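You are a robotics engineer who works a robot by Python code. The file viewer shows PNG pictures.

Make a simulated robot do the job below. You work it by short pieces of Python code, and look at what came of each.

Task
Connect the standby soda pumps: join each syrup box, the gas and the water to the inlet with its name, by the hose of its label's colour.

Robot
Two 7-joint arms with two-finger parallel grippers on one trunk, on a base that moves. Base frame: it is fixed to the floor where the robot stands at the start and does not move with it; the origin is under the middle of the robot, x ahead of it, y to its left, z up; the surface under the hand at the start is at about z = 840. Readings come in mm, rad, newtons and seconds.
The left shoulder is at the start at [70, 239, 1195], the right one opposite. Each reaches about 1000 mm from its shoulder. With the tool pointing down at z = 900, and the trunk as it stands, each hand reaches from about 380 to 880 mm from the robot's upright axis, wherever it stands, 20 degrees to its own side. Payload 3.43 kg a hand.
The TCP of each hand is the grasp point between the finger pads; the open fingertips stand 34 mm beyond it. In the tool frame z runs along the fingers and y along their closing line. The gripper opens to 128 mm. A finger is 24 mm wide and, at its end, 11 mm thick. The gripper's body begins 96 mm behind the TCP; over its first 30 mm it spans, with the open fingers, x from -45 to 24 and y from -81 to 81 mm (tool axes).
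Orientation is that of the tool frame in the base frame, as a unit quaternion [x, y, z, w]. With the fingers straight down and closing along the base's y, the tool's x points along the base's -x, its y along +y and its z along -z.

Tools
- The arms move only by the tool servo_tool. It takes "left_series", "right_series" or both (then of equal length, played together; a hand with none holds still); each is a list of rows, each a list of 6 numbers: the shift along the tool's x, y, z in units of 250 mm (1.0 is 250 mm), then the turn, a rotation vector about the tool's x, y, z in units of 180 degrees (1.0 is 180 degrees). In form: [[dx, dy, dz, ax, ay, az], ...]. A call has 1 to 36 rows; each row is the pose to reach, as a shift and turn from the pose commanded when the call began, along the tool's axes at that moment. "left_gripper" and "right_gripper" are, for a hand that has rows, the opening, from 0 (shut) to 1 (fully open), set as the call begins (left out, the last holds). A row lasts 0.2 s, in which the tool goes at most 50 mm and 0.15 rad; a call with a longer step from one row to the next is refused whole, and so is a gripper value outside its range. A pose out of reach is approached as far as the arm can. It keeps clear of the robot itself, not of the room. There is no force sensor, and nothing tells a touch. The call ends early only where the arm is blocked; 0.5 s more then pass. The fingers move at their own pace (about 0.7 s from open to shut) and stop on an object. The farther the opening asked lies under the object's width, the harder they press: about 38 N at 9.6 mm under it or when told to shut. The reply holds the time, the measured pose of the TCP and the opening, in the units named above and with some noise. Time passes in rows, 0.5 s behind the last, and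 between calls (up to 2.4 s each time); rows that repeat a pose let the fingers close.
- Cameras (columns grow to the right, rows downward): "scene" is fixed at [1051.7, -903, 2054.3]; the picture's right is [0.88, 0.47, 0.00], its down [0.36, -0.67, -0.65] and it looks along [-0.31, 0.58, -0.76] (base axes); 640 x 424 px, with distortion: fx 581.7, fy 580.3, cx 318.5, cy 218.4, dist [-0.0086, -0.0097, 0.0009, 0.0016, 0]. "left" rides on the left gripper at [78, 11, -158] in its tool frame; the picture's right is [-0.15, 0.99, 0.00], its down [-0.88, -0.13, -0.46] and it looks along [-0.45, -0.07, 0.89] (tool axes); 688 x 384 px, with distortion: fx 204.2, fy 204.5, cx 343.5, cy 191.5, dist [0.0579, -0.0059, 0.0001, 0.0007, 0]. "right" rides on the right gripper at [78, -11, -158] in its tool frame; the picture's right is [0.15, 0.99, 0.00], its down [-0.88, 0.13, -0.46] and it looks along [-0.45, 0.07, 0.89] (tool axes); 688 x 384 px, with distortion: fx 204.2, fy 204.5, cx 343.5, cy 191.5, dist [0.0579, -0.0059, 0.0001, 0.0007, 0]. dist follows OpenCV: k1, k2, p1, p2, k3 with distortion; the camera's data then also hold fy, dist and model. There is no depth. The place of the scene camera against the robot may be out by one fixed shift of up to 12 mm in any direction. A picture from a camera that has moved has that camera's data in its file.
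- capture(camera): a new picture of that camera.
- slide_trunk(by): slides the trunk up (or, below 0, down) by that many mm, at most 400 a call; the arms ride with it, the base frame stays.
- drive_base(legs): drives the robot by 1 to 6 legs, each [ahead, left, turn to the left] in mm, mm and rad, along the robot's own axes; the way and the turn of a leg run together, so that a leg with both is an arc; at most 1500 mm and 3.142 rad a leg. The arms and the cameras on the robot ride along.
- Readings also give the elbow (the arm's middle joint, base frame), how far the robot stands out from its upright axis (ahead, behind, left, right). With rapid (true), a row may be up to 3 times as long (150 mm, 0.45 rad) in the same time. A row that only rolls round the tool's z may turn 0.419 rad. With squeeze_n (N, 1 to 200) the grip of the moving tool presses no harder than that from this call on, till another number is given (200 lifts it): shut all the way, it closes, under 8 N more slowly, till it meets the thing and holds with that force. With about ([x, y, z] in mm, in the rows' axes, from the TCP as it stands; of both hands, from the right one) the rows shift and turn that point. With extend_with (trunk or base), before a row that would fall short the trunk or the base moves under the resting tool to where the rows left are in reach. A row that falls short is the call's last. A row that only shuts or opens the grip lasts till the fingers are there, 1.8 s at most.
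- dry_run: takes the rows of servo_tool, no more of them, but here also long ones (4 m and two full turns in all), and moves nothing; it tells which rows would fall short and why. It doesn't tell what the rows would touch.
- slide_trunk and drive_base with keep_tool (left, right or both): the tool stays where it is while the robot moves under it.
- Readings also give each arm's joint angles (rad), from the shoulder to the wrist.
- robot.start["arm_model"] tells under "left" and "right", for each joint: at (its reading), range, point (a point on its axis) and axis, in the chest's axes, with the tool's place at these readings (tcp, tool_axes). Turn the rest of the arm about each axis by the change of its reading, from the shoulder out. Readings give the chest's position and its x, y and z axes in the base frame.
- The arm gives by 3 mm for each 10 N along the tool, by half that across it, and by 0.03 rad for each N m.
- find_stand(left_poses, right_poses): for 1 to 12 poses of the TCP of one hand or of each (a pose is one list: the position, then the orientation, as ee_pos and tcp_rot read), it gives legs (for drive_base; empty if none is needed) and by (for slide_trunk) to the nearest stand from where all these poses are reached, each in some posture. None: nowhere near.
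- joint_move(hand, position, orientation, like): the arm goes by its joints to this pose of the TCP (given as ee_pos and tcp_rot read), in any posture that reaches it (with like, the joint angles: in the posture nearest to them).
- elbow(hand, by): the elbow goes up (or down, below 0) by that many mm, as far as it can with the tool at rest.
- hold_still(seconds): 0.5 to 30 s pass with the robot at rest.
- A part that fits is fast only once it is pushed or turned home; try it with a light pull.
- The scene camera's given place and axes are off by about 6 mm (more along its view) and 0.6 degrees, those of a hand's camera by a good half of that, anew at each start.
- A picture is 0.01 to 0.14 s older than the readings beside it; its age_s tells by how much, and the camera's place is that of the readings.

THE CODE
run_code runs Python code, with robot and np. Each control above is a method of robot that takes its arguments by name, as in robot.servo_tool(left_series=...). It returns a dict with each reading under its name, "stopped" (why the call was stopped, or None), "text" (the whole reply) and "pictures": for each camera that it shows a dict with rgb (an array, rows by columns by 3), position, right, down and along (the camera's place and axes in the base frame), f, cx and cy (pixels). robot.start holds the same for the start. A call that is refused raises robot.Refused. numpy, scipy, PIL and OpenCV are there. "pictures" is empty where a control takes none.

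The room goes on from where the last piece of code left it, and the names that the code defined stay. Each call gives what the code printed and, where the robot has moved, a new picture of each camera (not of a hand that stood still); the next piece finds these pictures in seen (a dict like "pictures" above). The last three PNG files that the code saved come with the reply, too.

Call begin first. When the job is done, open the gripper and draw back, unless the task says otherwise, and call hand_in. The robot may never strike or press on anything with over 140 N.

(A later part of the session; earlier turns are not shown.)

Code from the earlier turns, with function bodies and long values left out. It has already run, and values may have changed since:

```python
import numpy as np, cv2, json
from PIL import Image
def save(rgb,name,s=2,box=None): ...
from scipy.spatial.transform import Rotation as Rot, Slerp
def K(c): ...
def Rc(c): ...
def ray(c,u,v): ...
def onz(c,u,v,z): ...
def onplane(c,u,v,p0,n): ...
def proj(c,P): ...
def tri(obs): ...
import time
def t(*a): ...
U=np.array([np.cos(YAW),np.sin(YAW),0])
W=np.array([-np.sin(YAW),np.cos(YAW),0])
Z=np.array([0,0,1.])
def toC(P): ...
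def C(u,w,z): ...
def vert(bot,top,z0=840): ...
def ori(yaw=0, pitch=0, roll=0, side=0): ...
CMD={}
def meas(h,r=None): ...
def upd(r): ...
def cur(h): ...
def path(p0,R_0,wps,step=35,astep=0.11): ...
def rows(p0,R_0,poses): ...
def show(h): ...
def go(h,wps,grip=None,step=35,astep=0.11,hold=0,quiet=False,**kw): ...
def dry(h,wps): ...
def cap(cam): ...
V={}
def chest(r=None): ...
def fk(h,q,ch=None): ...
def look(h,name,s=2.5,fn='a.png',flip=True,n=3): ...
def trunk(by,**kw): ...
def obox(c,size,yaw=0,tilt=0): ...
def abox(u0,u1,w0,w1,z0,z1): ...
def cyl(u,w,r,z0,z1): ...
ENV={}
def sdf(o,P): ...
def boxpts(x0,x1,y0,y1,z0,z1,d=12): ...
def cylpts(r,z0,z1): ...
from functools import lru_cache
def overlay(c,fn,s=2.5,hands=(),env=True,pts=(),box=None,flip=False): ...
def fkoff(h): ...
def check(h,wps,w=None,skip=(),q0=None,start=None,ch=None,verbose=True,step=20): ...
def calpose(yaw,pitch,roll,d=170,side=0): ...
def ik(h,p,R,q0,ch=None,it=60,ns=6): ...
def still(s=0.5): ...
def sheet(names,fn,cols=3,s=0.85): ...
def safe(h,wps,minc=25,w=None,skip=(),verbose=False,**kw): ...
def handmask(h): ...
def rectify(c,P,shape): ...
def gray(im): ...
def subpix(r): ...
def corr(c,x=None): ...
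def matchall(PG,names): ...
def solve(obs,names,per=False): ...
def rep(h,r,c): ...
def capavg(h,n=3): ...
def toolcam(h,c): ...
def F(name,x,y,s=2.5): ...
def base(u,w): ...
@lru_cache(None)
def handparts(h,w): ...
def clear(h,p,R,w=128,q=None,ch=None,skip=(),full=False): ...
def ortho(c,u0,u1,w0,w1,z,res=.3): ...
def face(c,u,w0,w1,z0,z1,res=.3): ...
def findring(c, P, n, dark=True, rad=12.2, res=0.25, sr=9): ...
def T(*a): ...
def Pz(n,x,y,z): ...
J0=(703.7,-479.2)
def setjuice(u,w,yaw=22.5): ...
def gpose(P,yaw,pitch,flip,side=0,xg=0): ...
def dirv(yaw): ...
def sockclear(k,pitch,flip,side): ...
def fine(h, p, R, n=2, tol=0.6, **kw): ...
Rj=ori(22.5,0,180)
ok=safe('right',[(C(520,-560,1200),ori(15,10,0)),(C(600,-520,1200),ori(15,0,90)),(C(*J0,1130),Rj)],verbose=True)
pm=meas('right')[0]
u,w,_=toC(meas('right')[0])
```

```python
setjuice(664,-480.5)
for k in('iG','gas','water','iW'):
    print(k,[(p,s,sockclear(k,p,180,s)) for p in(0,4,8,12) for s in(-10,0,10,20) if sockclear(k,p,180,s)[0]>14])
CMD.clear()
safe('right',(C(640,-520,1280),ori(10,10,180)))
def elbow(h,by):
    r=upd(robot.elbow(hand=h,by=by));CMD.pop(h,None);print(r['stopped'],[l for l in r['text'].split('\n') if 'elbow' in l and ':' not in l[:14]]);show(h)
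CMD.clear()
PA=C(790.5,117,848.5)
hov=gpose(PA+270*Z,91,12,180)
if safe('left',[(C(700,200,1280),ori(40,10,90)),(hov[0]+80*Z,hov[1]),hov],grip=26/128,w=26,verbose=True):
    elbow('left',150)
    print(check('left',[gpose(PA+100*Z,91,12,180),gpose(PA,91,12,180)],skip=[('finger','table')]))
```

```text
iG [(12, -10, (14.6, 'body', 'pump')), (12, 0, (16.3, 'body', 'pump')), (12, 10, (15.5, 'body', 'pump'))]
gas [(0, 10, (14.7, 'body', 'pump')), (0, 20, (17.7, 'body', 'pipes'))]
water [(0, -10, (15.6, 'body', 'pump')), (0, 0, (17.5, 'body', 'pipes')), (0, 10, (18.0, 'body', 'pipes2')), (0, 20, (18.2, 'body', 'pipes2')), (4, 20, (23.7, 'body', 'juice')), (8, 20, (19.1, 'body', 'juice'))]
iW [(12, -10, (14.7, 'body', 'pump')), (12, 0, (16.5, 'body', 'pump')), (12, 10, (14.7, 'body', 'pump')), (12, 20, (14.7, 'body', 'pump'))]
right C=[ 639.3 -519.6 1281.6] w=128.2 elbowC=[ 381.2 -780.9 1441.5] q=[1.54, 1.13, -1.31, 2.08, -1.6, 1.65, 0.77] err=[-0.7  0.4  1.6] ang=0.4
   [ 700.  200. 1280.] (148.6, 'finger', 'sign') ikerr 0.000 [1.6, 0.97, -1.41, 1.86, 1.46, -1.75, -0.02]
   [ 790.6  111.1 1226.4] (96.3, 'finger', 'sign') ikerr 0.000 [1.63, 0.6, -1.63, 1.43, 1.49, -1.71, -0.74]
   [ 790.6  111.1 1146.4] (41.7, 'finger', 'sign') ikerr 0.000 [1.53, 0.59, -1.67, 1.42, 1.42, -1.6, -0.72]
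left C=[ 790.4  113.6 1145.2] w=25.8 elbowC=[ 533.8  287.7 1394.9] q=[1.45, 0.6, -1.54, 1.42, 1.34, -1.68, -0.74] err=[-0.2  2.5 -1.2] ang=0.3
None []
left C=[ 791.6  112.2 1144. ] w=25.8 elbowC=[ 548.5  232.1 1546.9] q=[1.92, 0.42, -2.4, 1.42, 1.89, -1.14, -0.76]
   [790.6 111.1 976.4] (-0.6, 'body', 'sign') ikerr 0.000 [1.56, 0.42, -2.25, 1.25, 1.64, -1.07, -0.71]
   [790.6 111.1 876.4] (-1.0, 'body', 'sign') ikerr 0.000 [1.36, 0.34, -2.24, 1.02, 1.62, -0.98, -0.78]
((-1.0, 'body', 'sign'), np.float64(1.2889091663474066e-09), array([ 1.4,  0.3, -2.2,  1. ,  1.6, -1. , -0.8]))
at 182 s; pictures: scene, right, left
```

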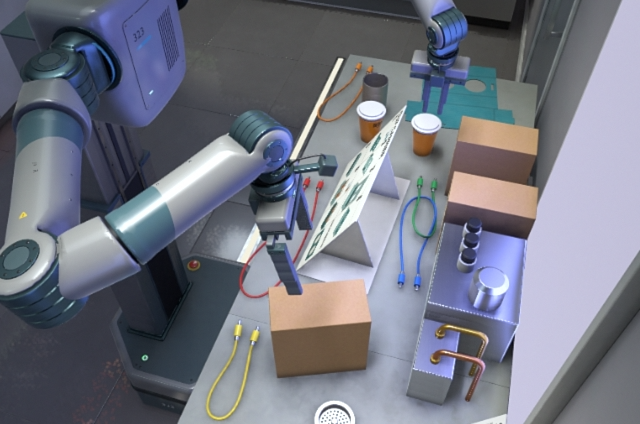

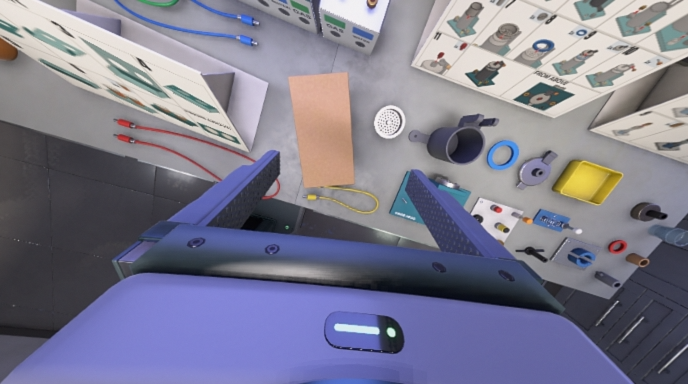

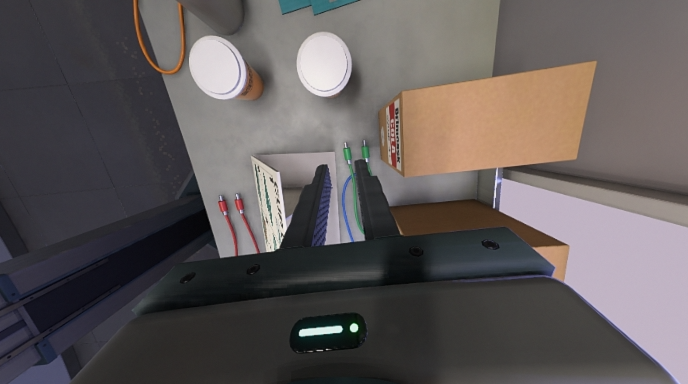

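```python
still();c=look('left','g1',fn=None)
tc=toolcam('left',c)
for uv in((131,311),(555,274),(160,275),(168,264),(506,228),(546,236),(136,318),(553,277)):
    print(uv,onplane(tc,*uv,[24,0,0],np.array([1.,0,0])))
def gridview(c,P0,a,b,ra,rb,res=.125,step=5,lab=(0,0),marks=(),gain=1):
    # picture of the plane through P0: a to the right, b upward, with a mm grid
    xx,yy=np.meshgrid(np.arange(ra[0],ra[1],res),np.arange(rb[1],rb[0],-res))
    im=rectify(corr(c),P0+xx[...,None]*a+yy[...,None]*b,xx.shape)[0]
    if gain!=1: im=255*(im.clip(0,255)/255)**(1/gain)
    im=im.clip(0,255).astype(np.uint8).copy()
    X=lambda x:int(round((x-ra[0])/res));Y=lambda y:int(round((rb[1]-y)/res))
    xs=[x for x in range(int(ra[0]),int(ra[1])) if x%step==0];ys=[y for y in range(int(rb[0]),int(rb[1])+1) if y%step==0]
    for x in xs:
        for y in ys: cv2.circle(im,(X(x),Y(y)),1,(255,0,255),-1)
        if x%(2*step)==0: cv2.putText(im,str(x+lab[0]),(X(x)-10,12),0,.42,(255,255,0),1)
    for y in ys:
        if y%(2*step)==0: cv2.putText(im,str(y+lab[1]),(1,Y(y)+4),0,.42,(255,255,0),1)
    for m in marks:
        m=np.atleast_2d(m);uv=proj(corr(c),m);Q=np.array([onplane(corr(c),*x,P0,np.cross(a,b)) for x in uv])-P0
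        q=np.array([[X(x@a),Y(x@b)] for x in Q],np.int32)
        if len(q)==1: cv2.drawMarker(im,tuple(map(int,q[0])),(0,255,255),cv2.MARKER_CROSS,14,1)
        else: cv2.polylines(im,[cv2.convexHull(q)],True,(0,255,255),1)
    return im
PL=dict(r=8.5,h=13,rn=3.3,ln=14.5,rf=4.5,lf=9)
def plugmarks(P,d):
    d=np.array(d,float)/np.linalg.norm(d);a=np.cross(d,[.3,.2,.9]);a/=np.linalg.norm(a);b=np.cross(d,a)
    t=np.linspace(0,2*np.pi,24,endpoint=False);ring=lambda s,r:P+s*d+r*(np.outer(np.cos(t),a)+np.outer(np.sin(t),b))
    h=PL['h'];e=h+PL['ln']
    return [np.r_[ring(-h,PL['r']),ring(h,PL['r'])],np.r_[ring(h,PL['rn']),ring(e-2,PL['rn']),ring(e,PL['rn']*.5)],np.r_[ring(-h,PL['rf']),ring(-h-PL['lf'],PL['rf'])]]
def put(ims,fn='a.png',cols=2):
    H=max(i.shape[0] for i in ims);Wd=max(i.shape[1] for i in ims)
    ims=[np.pad(i,((0,H-i.shape[0]+4),(0,Wd-i.shape[1]+4),(0,0))) for i in ims]
    cols=min(cols,len(ims))
    while len(ims)%cols: ims.append(0*ims[0])
    Image.fromarray(np.vstack([np.hstack(ims[i:i+cols]) for i in range(0,len(ims),cols)])).save(fn)
def tableview(names,P,yaw,fn='a.png',R=45):
    p=toC(P);u0,w0=int(round(p[0]/10)*10),int(round(p[1]/10)*10)
    put([gridview(V[n],C(u0,w0,p[2]),U,W,(-R,R),(-R,R),lab=(u0,w0),marks=plugmarks(P,dirv(yaw))) for n in names],fn)
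tableview(['g1','l6','l8','r6'],PA,91,R=40)
```

```text
(131, 311) [  24.   -62.7 -117.2]
(555, 274) [  24.   61. -119.]
(160, 275) [  24.   -65.1 -103.6]
(168, 264) [ 24.  -66.5 -98.2]
(506, 228) [ 24.   62.2 -99.5]
(546, 236) [  24.    70.4 -105. ]
(136, 318) [  24.   -58.7 -119.8]
(553, 277) [  24.    59.8 -119.9]
at 183 s; pictures: scene, a.png
```

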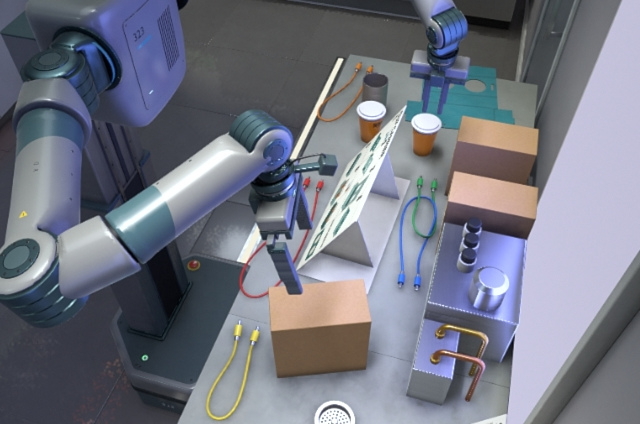

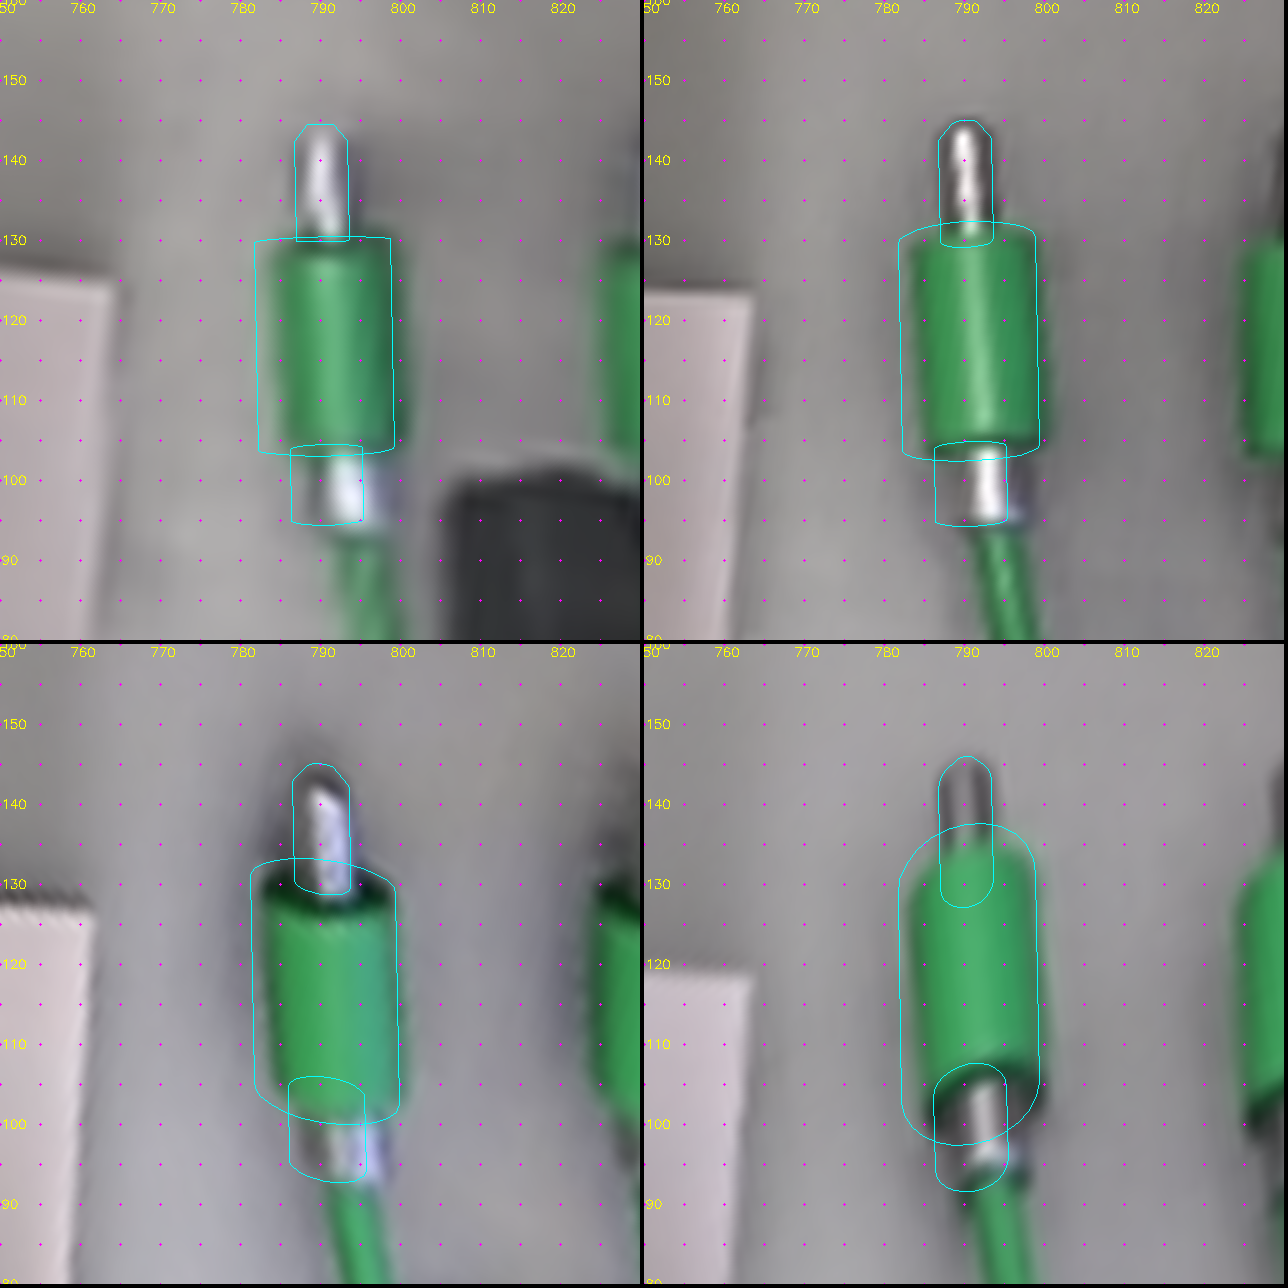

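```python
PL.update(r=8,rn=3.2,ln=15)
@lru_cache(None)
def handparts(h,w):
    d={}
    d['finger']=np.r_[boxpts(-12,12,w/2,w/2+11,0,34,8),boxpts(-12,12,-w/2-11,-w/2,0,34,8),boxpts(-12,12,w/2,w/2+17,-96,0),boxpts(-12,12,-w/2-17,-w/2,-96,0)]
    d['body']=np.r_[boxpts(-25,25,-65,65,-144,-96,8),boxpts(-47,-20,-24,24,-138,-96),boxpts(-14,14,-w/2-17,w/2+17,-112,-96)]
    d['flange']=cylpts(36,-215,-144)
    d['cam']=np.r_[boxpts(66,100,-26,26,-192,-156),boxpts(24,85,-15,15,-200,-170)]
    return d
def clear(h,p,R,w=128,q=None,ch=None,skip=(),full=False):
    res=[]
    parts={k:(v@R.T+p,0) for k,v in handparts(h,int(round(w))).items()}
    parts['wrist']=((p-236*R[:,2])[None],50)
    if q is not None:
        pts=fk(h,q,ch)[2]
        parts['forearm']=(np.linspace(pts[3],pts[5],18),46)
        parts['upper']=(np.linspace(pts[1],pts[3],14),65)
    for k,(P,r) in parts.items():
        ctr=P.mean(0)[None];rad=np.linalg.norm(P-ctr,axis=1).max()+r
        for n,o in ENV.items():
            if n in skip or (k,n) in skip: continue
            d=float(sdf(o,ctr)[0]-rad)
            if d<60: d=float(sdf(o,P).min()-r)
            res.append((round(d,1),k,n))
    res.sort()
    return res[:4] if full else res[0]
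LOW=[('finger','table'),('finger','signbase')]
def descent(h,p,R,w,top=220,want=20,dus=range(-20,31,5),dws=(-60,-30,0,30,60),skip=LOW,dz=20):
    # waypoints from above down to (p,R), bent sideways where that gives more room
    hs=list(range(0,top+1,dz));offs=[(a,b) for a in dus for b in dws]
    cost={(0,0):(0,[(0,0)])}
    for z in hs[1:]:
        new={}
        for o in offs:
            if z<=dz and o[1]!=0: continue
            cand=[(c+(.02*(o[0]-k[0])**2+.002*(o[1]-k[1])**2),pa) for k,(c,pa) in cost.items() if abs(o[0]-k[0])<=10 and abs(o[1]-k[1])<=30]
            if not cand: continue
            cl=clear(h,p+C(*o,z),R,w,skip=skip)[0]
            c,pa=min(cand);new[o]=(c+max(0,want-cl)**2+.002*o[0]**2+.0005*o[1]**2,pa+[o])
        cost=new
    pa=min(cost.values())[1]
    return [(p+C(*o,z),R) for o,z in zip(pa,hs)][::-1]
ZG=29
PA=C(791.8,117,848)
g=gpose(PA,94.5,12,180)
t0=time.time();wp=descent('left',*g,26);print(time.time()-t0)
print(check('left',wp,skip=LOW,step=8))
```

```text
0.8498964309692383
   [ 802.3  111.  1096.4] (40.5, 'finger', 'cola') ikerr 0.000 [1.76, 0.45, -2.25, 1.33, 1.76, -1.2, -0.7]
   [ 802.3  111.  1076.4] (38.9, 'finger', 'cola') ikerr 0.000 [1.72, 0.44, -2.25, 1.31, 1.75, -1.18, -0.7]
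   [ 802.3  111.  1056.4] (32.7, 'finger', 'cola') ikerr 0.000 [1.69, 0.44, -2.25, 1.29, 1.73, -1.16, -0.7]
   [ 802.3  111.  1036.4] (29.0, 'body', 'sign') ikerr 0.000 [1.65, 0.43, -2.25, 1.27, 1.71, -1.14, -0.7]
   [ 807.3  111.  1016.4] (20.8, 'body', 'sign') ikerr 0.000 [1.61, 0.41, -2.25, 1.22, 1.71, -1.13, -0.72]
   [807.3  81.  996.4] (18.4, 'body', 'sign') ikerr 0.000 [1.57, 0.35, -2.24, 1.18, 1.71, -1.12, -0.68]
   [807.3  81.  976.4] (19.9, 'body', 'sign') ikerr 0.000 [1.54, 0.34, -2.25, 1.14, 1.7, -1.1, -0.69]
   [802.3  51.  956.4] (18.2, 'body', 'sign') ikerr 0.000 [1.5, 0.28, -2.25, 1.12, 1.69, -1.09, -0.65]
   [792.3  81.  936.4] (7.4, 'body', 'supL') ikerr 0.000 [1.48, 0.33, -2.25, 1.14, 1.66, -1.05, -0.65]
   [787.3 111.  916.4] (-1.6, 'body', 'supL') ikerr 0.000 [1.44, 0.38, -2.25, 1.13, 1.63, -1.02, -0.69]
   [792.3 111.  896.4] (4.7, 'body', 'supL') ikerr 0.000 [1.4, 0.35, -2.24, 1.05, 1.64, -1.01, -0.73]
   [792.3 111.  876.4] (1.4, 'body', 'supL') ikerr 0.000 [1.36, 0.33, -2.24, 0.99, 1.64, -0.99, -0.75]
((-1.6, 'body', 'supL'), np.float64(1.2367795034703759e-09), array([ 1.4,  0.3, -2.2,  1. ,  1.6, -1. , -0.7]))
at 183 s; pictures: none, as the robot has not moved
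```

```python
c=V['r9'];ns=Rot.from_euler('z',-4.35,degrees=True).as_matrix()@W
B=onz(c,537/2.5,67/2.5,843);print(toC(B),toC(onplane(c,190/2.5,83/2.5,B,ns)))
B2=onz(*F('r4',262,701),843);print(toC(B2),toC(onplane(*F('r4',5,729),B2,ns)))
B3=onz(*F('r4',683,793),843);print(toC(B3),toC(onplane(*F('r4',483,959),B3,ns)))
```

```text
[ 727.6 -212.3  843. ] [ 672.9 -208.1 1038.6]
[746.2  40.7 843. ] [723.2  42.4 927.5]
[ 729.2 -210.   843. ] [ 688.8 -207.   981.4]
at 183 s; pictures: none, as the robot has not moved
```

```python
for n,(u,w) in(('supR',(728.5,-211)),('supL',(746.5,42))):
    ENV[n]=obox((u-29.5-10,w+3,945),(20,6,218),-4.35,-15.7)
    ENV[n+'2']=obox((u-75,w+6,900),(70,6,120),-4.35)
wp=descent('left',*g,26,want=18)
wp=wp[:-2]+[(g[0]+25*Z,g[1])]
CMD.clear()
if safe('left',wp,minc=9,skip=LOW,verbose=True,step=20):
    fine('left',*wp[-1]);still();show('left')
    c=look('left','g2',fn='b.png',flip=False);tableview(['g2'],PA,94.5,R=50)
    print(toC(c['tcp'][0]-wp[-1][0]))
```

```text
[ 802.3  111.  1096.4] (40.5, 'finger', 'cola') ikerr 0.000 [1.77, 0.44, -2.29, 1.33, 1.79, -1.18, -0.71]
   [ 802.3  111.  1076.4] (38.9, 'finger', 'cola') ikerr 0.000 [1.73, 0.43, -2.27, 1.31, 1.76, -1.17, -0.7]
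   [ 802.3  111.  1056.4] (32.7, 'finger', 'cola') ikerr 0.000 [1.7, 0.43, -2.26, 1.29, 1.74, -1.15, -0.7]
   [ 802.3  111.  1036.4] (29.0, 'body', 'sign') ikerr 0.000 [1.66, 0.42, -2.26, 1.27, 1.72, -1.14, -0.7]
   [ 807.3  111.  1016.4] (20.8, 'body', 'sign') ikerr 0.000 [1.61, 0.41, -2.25, 1.22, 1.71, -1.13, -0.72]
   [807.3  81.  996.4] (18.3, 'body', 'sign') ikerr 0.000 [1.57, 0.35, -2.24, 1.18, 1.71, -1.12, -0.68]
   [807.3  81.  976.4] (20.6, 'body', 'sign') ikerr 0.000 [1.54, 0.34, -2.25, 1.14, 1.7, -1.1, -0.69]
   [802.3  51.  956.4] (18.2, 'body', 'sign') ikerr 0.000 [1.5, 0.28, -2.25, 1.12, 1.69, -1.09, -0.65]
   [792.3  51.  936.4] (17.0, 'body', 'sign') ikerr 0.000 [1.48, 0.28, -2.25, 1.13, 1.67, -1.06, -0.62]
   [782.3  81.  916.4] (16.8, 'body', 'sign') ikerr 0.000 [1.45, 0.33, -2.26, 1.15, 1.63, -1.03, -0.63]
   [792.3 111.  901.4] (6.5, 'body', 'cola') ikerr 0.000 [1.41, 0.35, -2.25, 1.06, 1.64, -1.01, -0.72]
NOT RUN (6.5, 'body', 'cola') 1.2816145067407021e-09 [1.41, 0.35, -2.25, 1.06, 1.64, -1.01, -0.72]
at 183 s; pictures: none, as the robot has not moved
```

```python
for s in(0,-1.5,-2.5): print(s,clear('left',*gpose(PA,94.5,12,180,s),26,skip=LOW,full=True))
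g=gpose(PA,94.5,12,180,-1.5)
wp=descent('left',*g,26,want=18)
wp=wp[:-2]+[(g[0]+25*Z,g[1])]
CMD.clear()
if safe('left',wp,minc=9,skip=LOW,step=20):
    fine('left',*wp[-1]);still();show('left')
    c=look('left','g2',fn='b.png',flip=False);tableview(['g2'],PA,94.5,R=50)
    print(toC(c['tcp'][0]-wp[-1][0]))
```

```text
0 [(6.5, 'body', 'cola'), (23.1, 'body', 'supL'), (24.6, 'wrist', 'sign'), (28.2, 'body', 'supL2')]
-1.5 [(9.7, 'body', 'cola'), (17.9, 'wrist', 'sign'), (20.4, 'body', 'supL'), (25.2, 'body', 'supL2')]
-2.5 [(11.9, 'body', 'cola'), (13.5, 'wrist', 'sign'), (18.7, 'body', 'supL'), (23.3, 'body', 'supL2')]
left C=[793.  108.7 900.9] w=25.8 elbowC=[ 554.5  213.2 1335.4] q=[1.37, 0.39, -2.13, 1.09, 1.51, -1.06, -0.68] err=[ 1.5 -2.2 -0.5] ang=0.3
left C=[792.5 112.4 901.6] w=25.8 elbowC=[ 557.8  211.3 1336.7] q=[1.37, 0.39, -2.13, 1.09, 1.51, -1.05, -0.68] err=[1.  1.4 0.2] ang=0.5
[0.8 0.8 0.8]
at 189 s; pictures: scene, left, b.png, a.png
```

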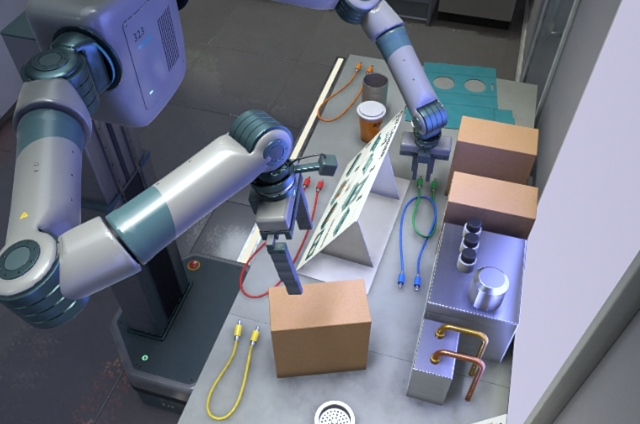

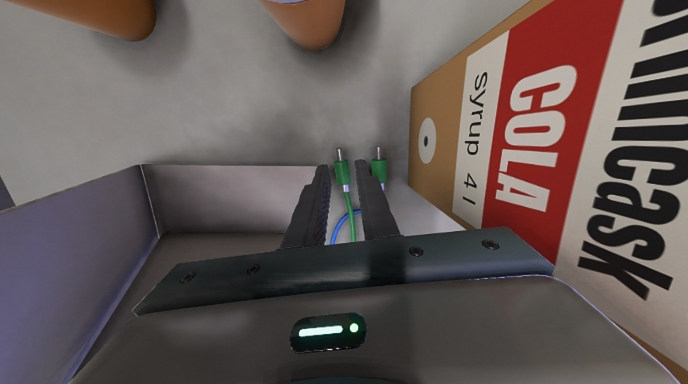

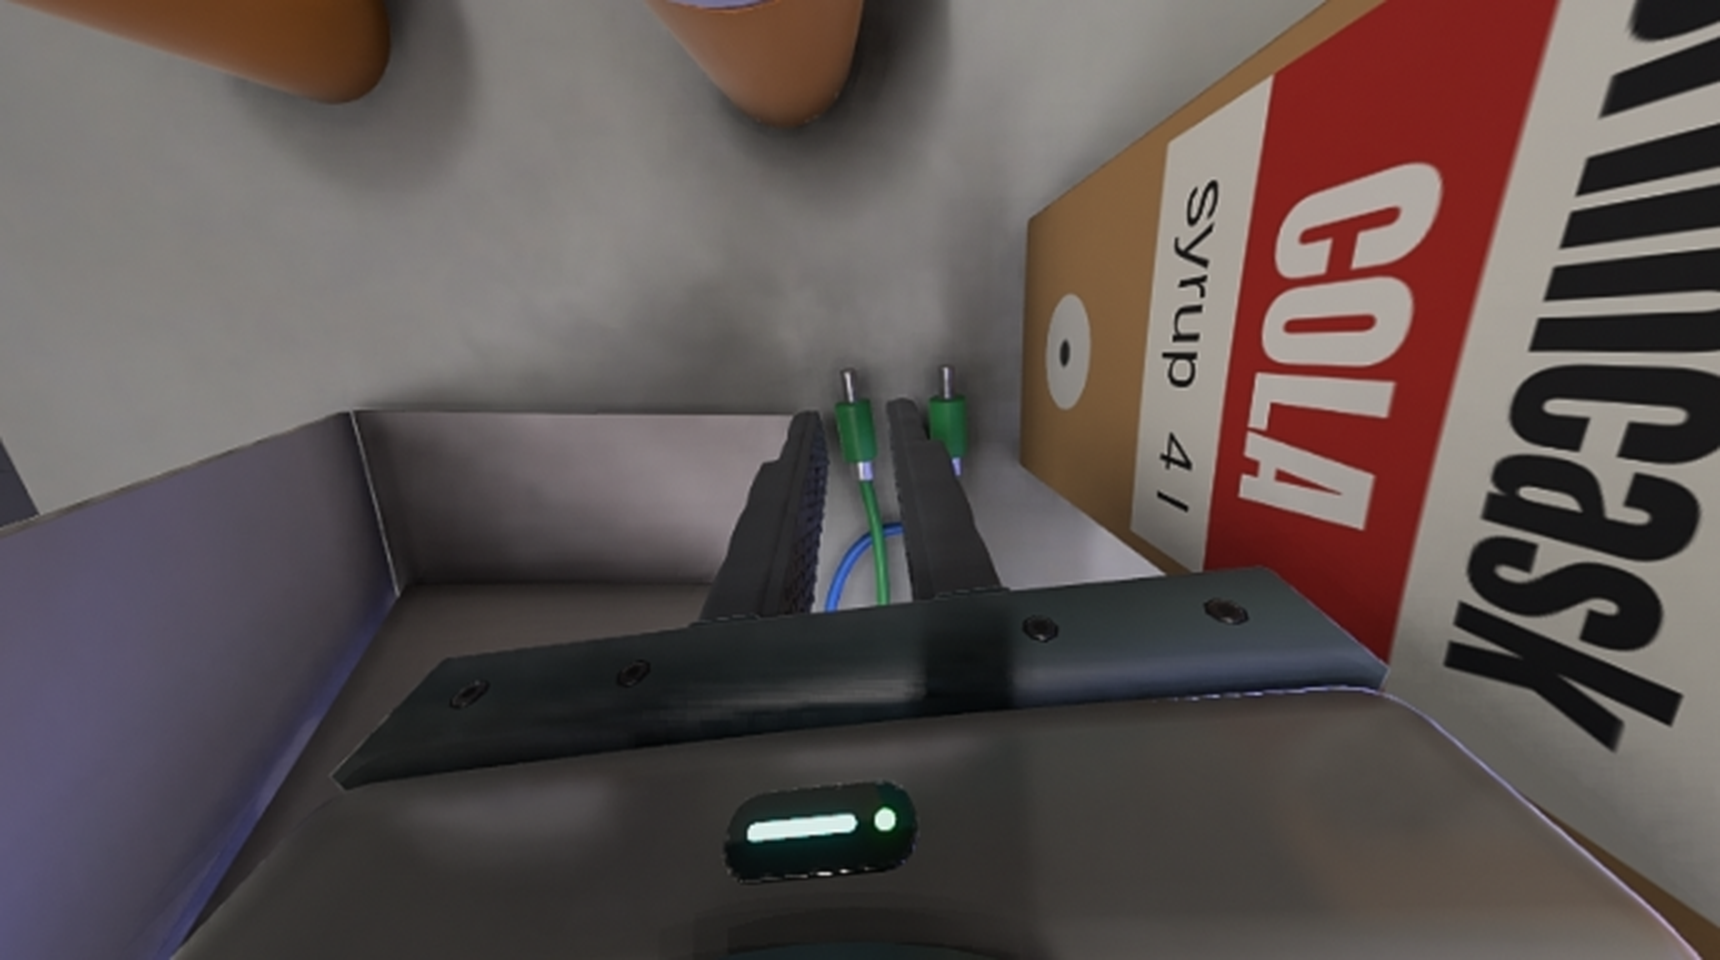

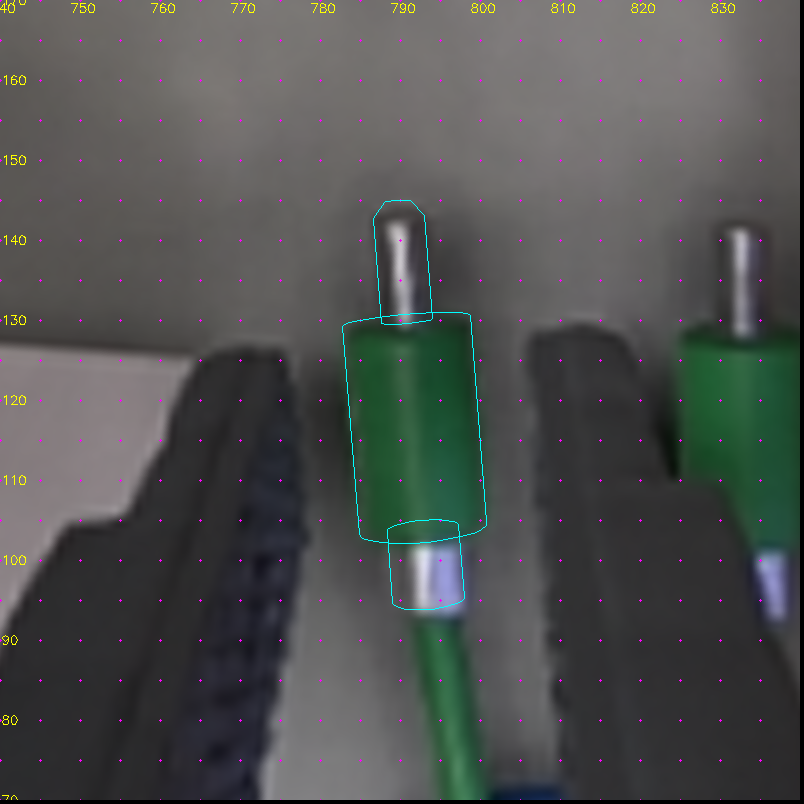

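```python
def toolview(h,c,P=None,d=None,plane='top',R=45,ctr=None,gain=1.3):
    # the picture c on a plane of the hand h's tool frame
    p,Rt=c['tcp'] if c.get('hand')==h else TP[h]
    mk=plugmarks(p+Rt@P,Rt@d) if P is not None else ()
    if plane=='top': return gridview(c,p+Rt@np.array([0,0,P[2] if P is not None else ZG]),-Rt[:,1],Rt[:,0],(-R*.6,R*.6),(-R,R),marks=mk,gain=gain)
    return gridview(c,p,Rt[:,0],-Rt[:,2],(-R,R),(-60,5),marks=mk,gain=gain)
TP={};HP={}
def dtool(pitch,flip=180):
    s=np.sin(np.radians(pitch));co=np.cos(np.radians(pitch));return np.array([co if flip==180 else -co,0,s])
PA=C(791.8,116.3,848)
g=gpose(PA,94.5,12,180,-1.5,xg=2.5)
CMD.clear();go('left',g,step=10,hold=1);fine('left',*g,n=1,tol=1);show('left')
go('left',g,grip=0,hold=3);still()
c=look('left','g3',fn=None);p,R=c['tcp']
HP['left']=[R.T@(PA-p)*[1,0,1],dtool(12)];print(HP['left'])
put([toolview('left',c,*HP['left'])])
```

```text
left C=[791.8 107.5 876.4] w=25.8 elbowC=[ 560.   200.4 1314. ] q=[1.32, 0.37, -2.12, 1.03, 1.5, -1.03, -0.7] err=[ 0.  -0.3  0.6] ang=0.4
left C=[791.8 107.6 876.4] w=25.8 elbowC=[ 560.   200.4 1314. ] q=[1.32, 0.37, -2.12, 1.03, 1.51, -1.03, -0.7] err=[ 0.1 -0.2  0.6] ang=0.4
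left C=[791.5 108.  876.3] w=14.3 elbowC=[ 557.   195.9 1318.1] q=[1.32, 0.36, -2.14, 1.01, 1.52, -1.03, -0.7] err=[-0.3  0.2  0.5] ang=0.5
[array([ 1.9,  0. , 29.8]), array([1. , 0. , 0.2])]
at 192 s; pictures: scene, left, a.png
```

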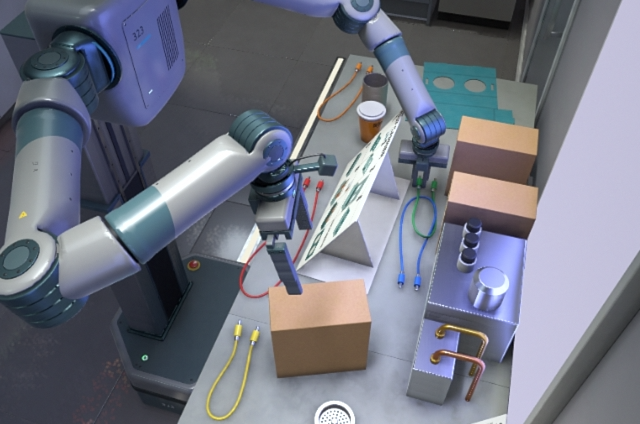

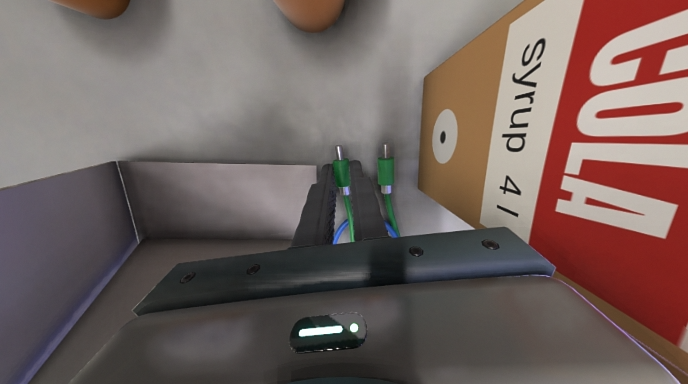

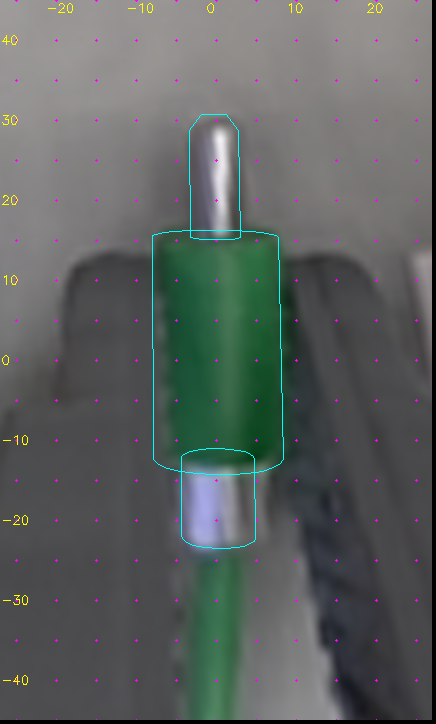

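```python
up=[(p,R) for p,R in wp[::-1]]
R_=g[1]
up=up[:7]+[(C(805,40,1060),R_),(C(805,20,1140),R_)]
safe('left',up,minc=9,skip=LOW,step=12,w=16)
still()
def sceneview(box=(300,80,560,400),s=4,fn='b.png'):
    c=capavg('scene',3);save(c['rgb'].clip(0,255),fn,s,box);return c
sceneview();
```

```text
left C=[ 804.9   20.3 1139.9] w=14.3 elbowC=[ 571.   200.3 1482.2] q=[1.7, 0.36, -2.02, 1.33, 1.66, -1.37, -0.56] err=[-0.1  0.3 -0.1] ang=0.2
at 201 s; pictures: scene, left, b.png
```

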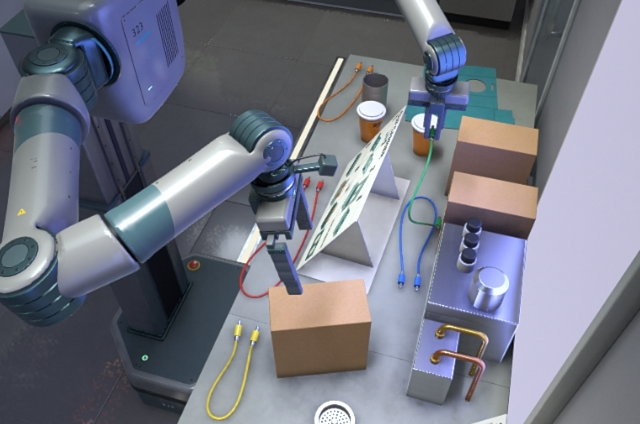

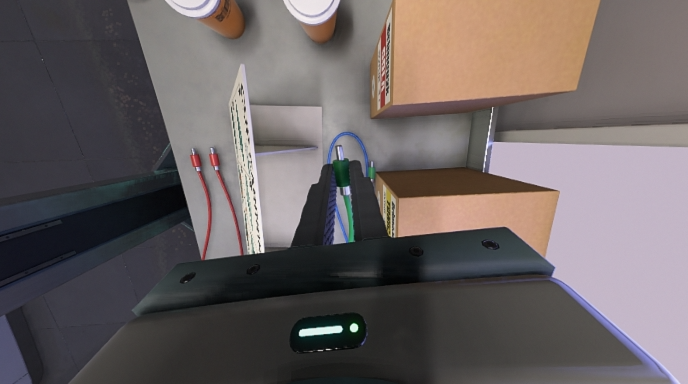

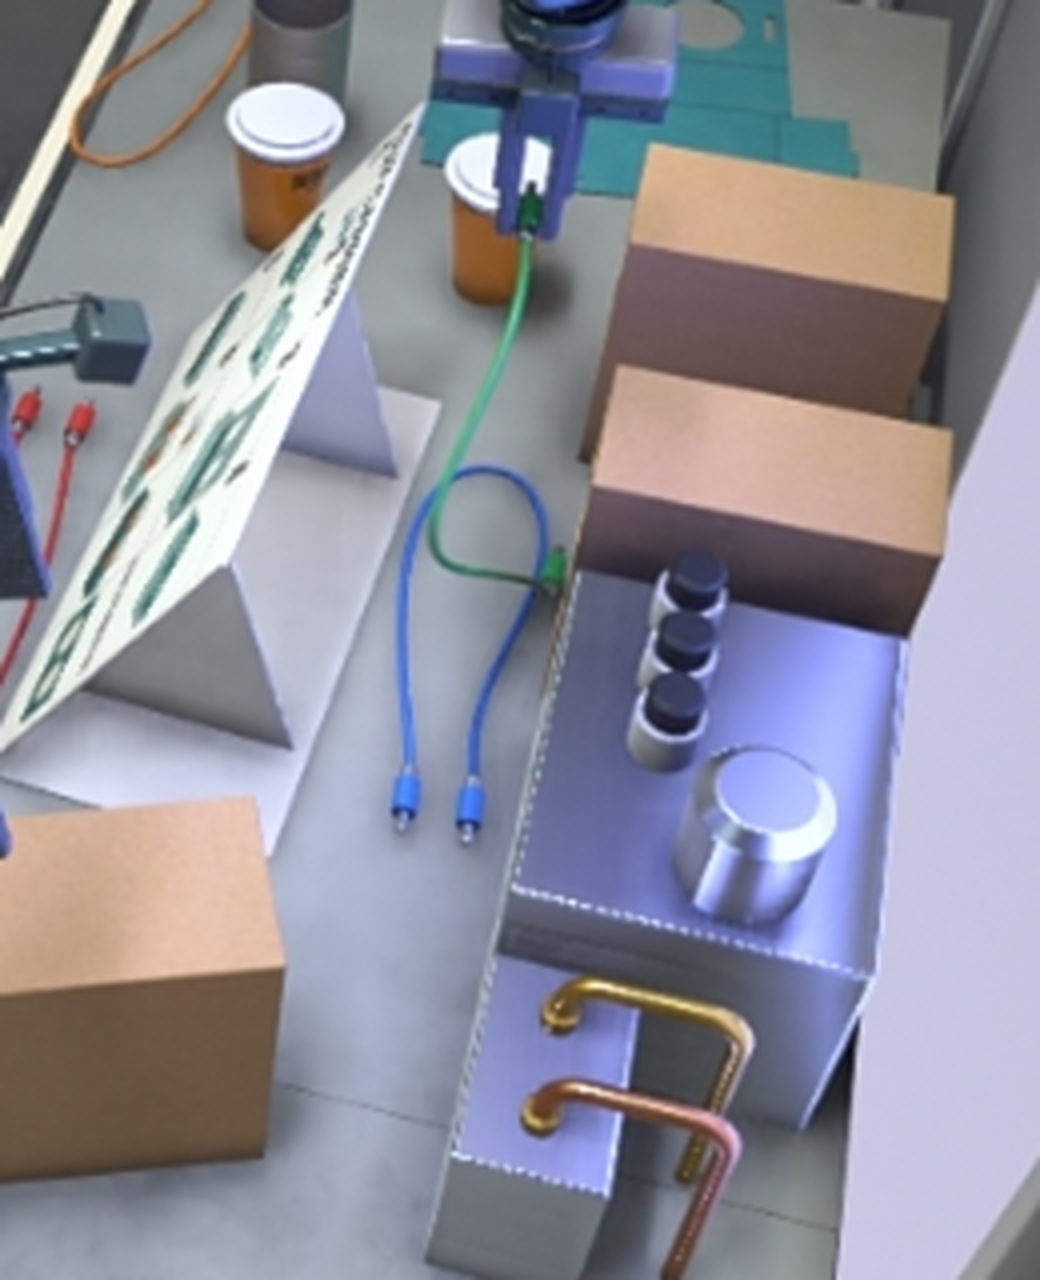

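```python
CMD.clear()
safe('left',[(C(790,20,1250),R_),(C(785,20,1350),R_)],step=15,verbose=True)
still(2)
sceneview((300,0,560,330));
c=look('right','g4',fn='a.png',flip=False)
```

```text
[ 790.   20. 1250.] (65.9, 'finger', 'sign') ikerr 0.000 [1.86, 0.4, -1.97, 1.41, 1.75, -1.51, -0.55]
   [ 785.   20. 1350.] (110.7, 'finger', 'sign') ikerr 0.000 [1.99, 0.4, -1.92, 1.37, 1.84, -1.64, -0.6]
left C=[ 786.2   19.6 1349.2] w=14.3 elbowC=[ 538.5  213.6 1598. ] q=[1.98, 0.4, -1.91, 1.38, 1.83, -1.64, -0.6] err=[ 1.2 -0.4 -0.8] ang=0.3
at 207 s; pictures: scene, left, b.png, a.png
```

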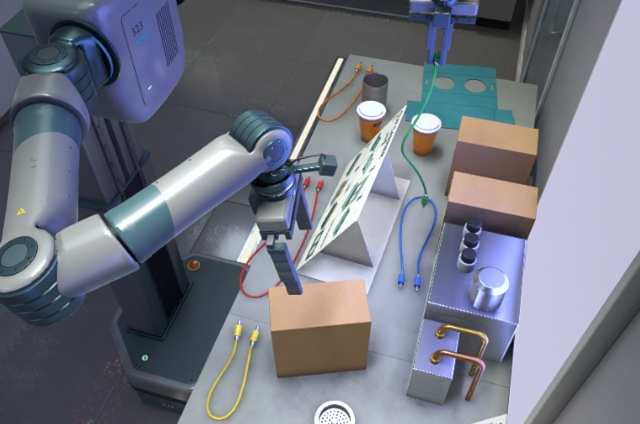

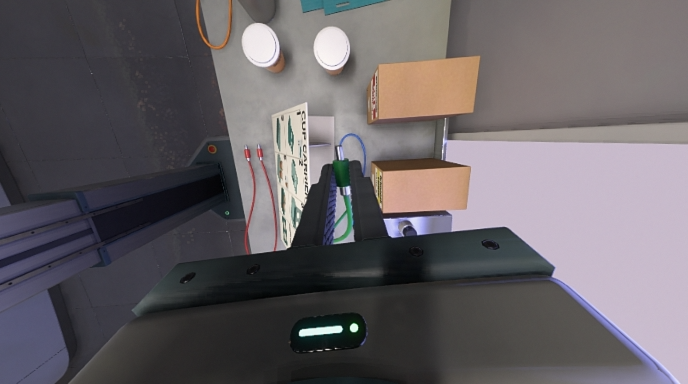

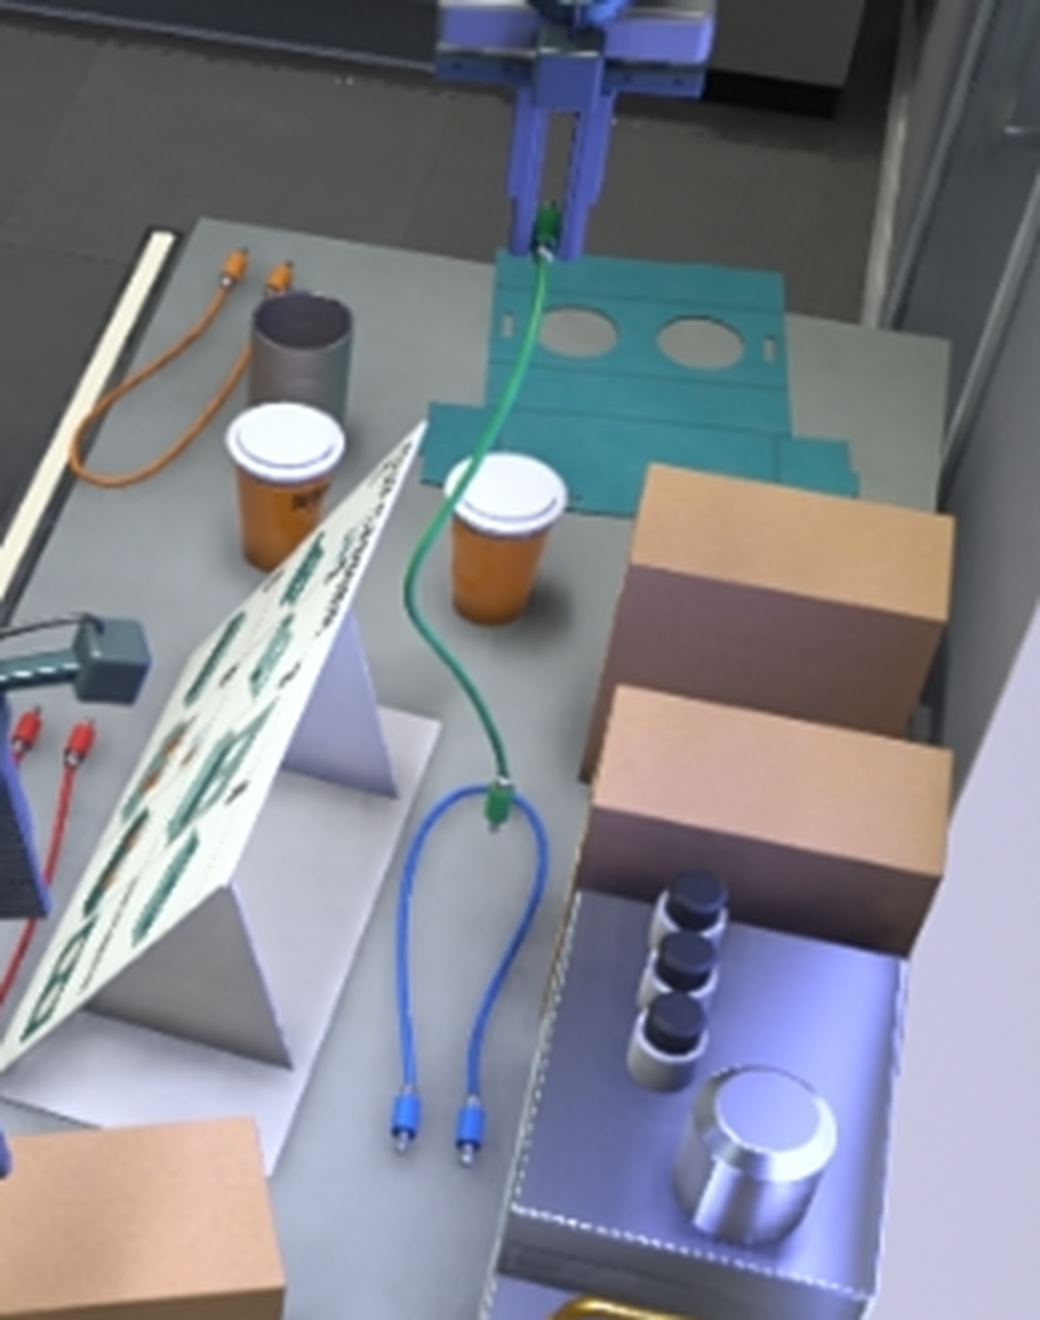

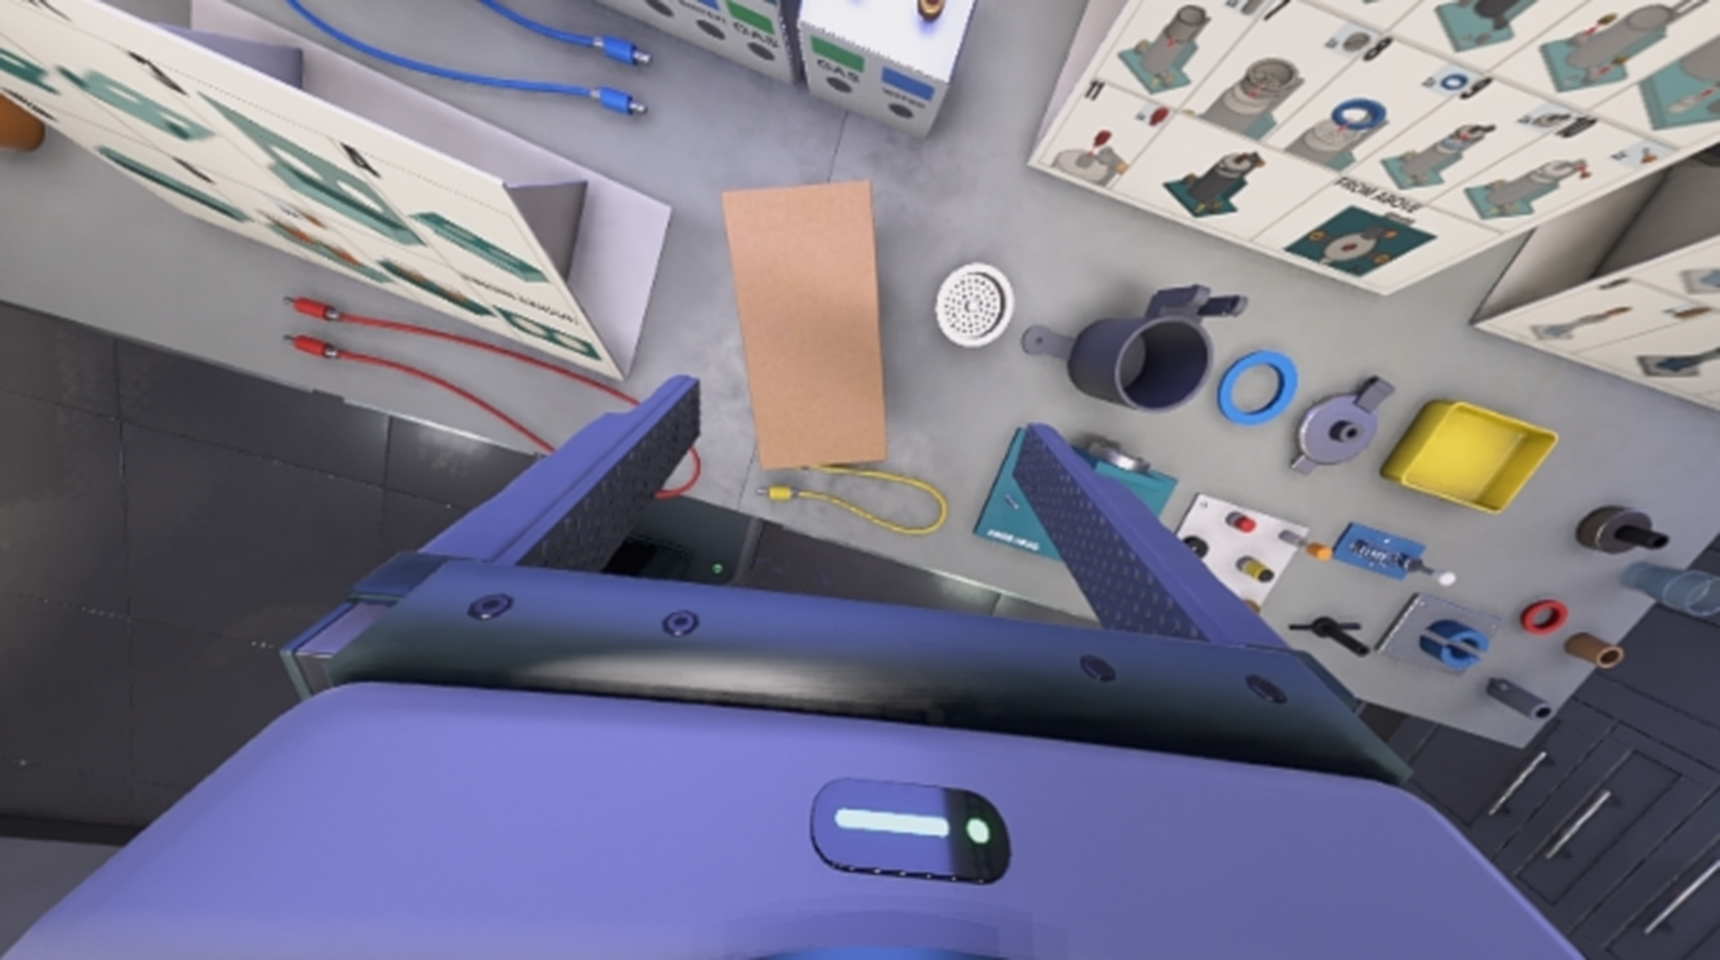

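```python
CMD.clear()
wl=[(C(780,10,1500),ori(70,25,180)),(C(740,-60,1600),ori(30,40,180)),(C(680,-130,1660),ori(0,50,180))]
print(check('left',wl));dry('left',wl)
wr=[(C(640,-480,1300),ori(-45,0,180)),(C(640,-450,1300),ori(80,10,0)),(C(640,-350,1290),ori(80,50,0)),(C(640,-280,1280),ori(80,90,0)),(C(660,-160,1280),ori(80,90,0))]
print(check('right',wr));dry('right',wr);
```

```text
[ 780.   10. 1500.] (205.6, 'finger', 'sign') ikerr 0.000 [2.25, 0.27, -2.02, 1.29, 1.88, -1.77, -1.09]
   [ 740.  -60. 1600.] (245.9, 'finger', 'wall') ikerr 0.000 [2.46, 0.28, -1.92, 1.58, 1.72, -1.61, -1.49]
   [ 680. -130. 1660.] (298.2, 'finger', 'wall') ikerr 0.000 [2.55, 0.36, -1.75, 1.8, 1.63, -1.41, -1.72]
((205.6, 'finger', 'sign'), np.float64(1.566738697980066e-10), array([ 2.5,  0.4, -1.7,  1.8,  1.6, -1.4, -1.7]))
every row is in reach
   [ 640. -480. 1300.] (136.7, 'finger', 'juice') ikerr 0.000 [1.68, 0.98, -1.46, 1.97, -1.43, 1.74, 1.8]
   [ 640. -450. 1300.] (154.4, 'finger', 'juice') ikerr 0.000 [1.69, 1.01, -1.48, 1.99, -1.36, 1.56, 2.75]
   [ 640. -350. 1290.] (101.1, 'finger', 'sign') ikerr 0.000 [1.39, 1.12, -1.35, 2.07, -1.16, 0.89, 2.55]
   [ 640. -280. 1280.] (68.7, 'finger', 'sign') ikerr 0.000 [0.75, 1.0, -0.96, 2.02, -0.55, 0.52, 1.72]
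   [ 660. -160. 1280.] (65.7, 'finger', 'sign') ikerr 0.000 [0.96, 0.77, -1.22, 1.99, -0.73, 0.28, 1.88]
((65.7, 'finger', 'sign'), np.float64(8.732184647715464e-12), array([ 1. ,  0.8, -1.2,  2. , -0.7,  0.3,  1.9]))
every row is in reach
at 207 s; pictures: scene
```

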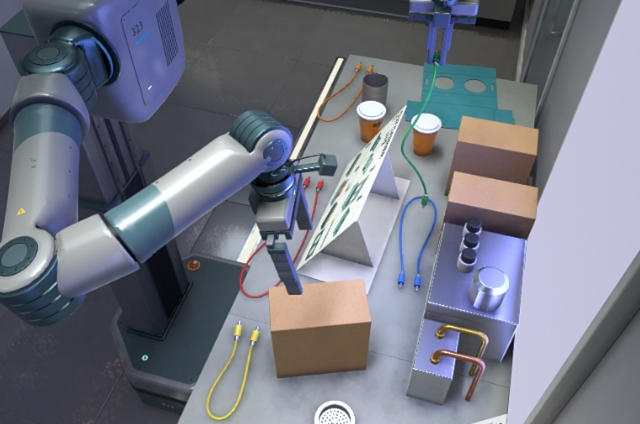

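```python
safe('left',wl,step=20,astep=.07)
wr=[(C(640,-480,1300),ori(-45,0,180)),(C(640,-450,1310),ori(90,10,0)),(C(660,-380,1300),ori(100,50,0)),(C(690,-330,1310),ori(105,80,0))]
safe('right',wr,verbose=True,grip=40/128)
still(3)
SCb=sceneview((250,0,560,330));
c=look('right','g5',fn='a.png')
```

```text
left C=[ 675.5 -128.7 1661.4] w=14.3 elbowC=[ 422.9  201.9 1763.7] q=[2.45, 0.38, -1.62, 1.8, 1.57, -1.52, -1.72] err=[-4.5  1.3  1.4] ang=0.4
   [ 640. -480. 1300.] (136.8, 'finger', 'juice') ikerr 0.000 [1.68, 0.97, -1.46, 1.97, -1.43, 1.74, 1.8]
   [ 640. -450. 1310.] (155.8, 'finger', 'juice') ikerr 0.000 [1.7, 0.99, -1.47, 1.96, -1.33, 1.59, 2.57]
   [ 660. -380. 1300.] (117.2, 'finger', 'sign') ikerr 0.000 [1.4, 1.02, -1.3, 1.76, -0.88, 1.25, 2.05]
   [ 690. -330. 1310.] (87.3, 'forearm', 'juice') ikerr 0.000 [1.16, 0.87, -1.16, 1.51, -0.48, 1.27, 1.71]
right C=[ 690.5 -329.4 1310.3] w=39.6 elbowC=[ 445.2 -705.8 1315.3] q=[1.08, 0.84, -1.02, 1.52, -0.56, 1.29, 1.78] err=[0.5 0.6 0.3] ang=0.3
at 224 s; pictures: scene, right, left, b.png, a.png
```

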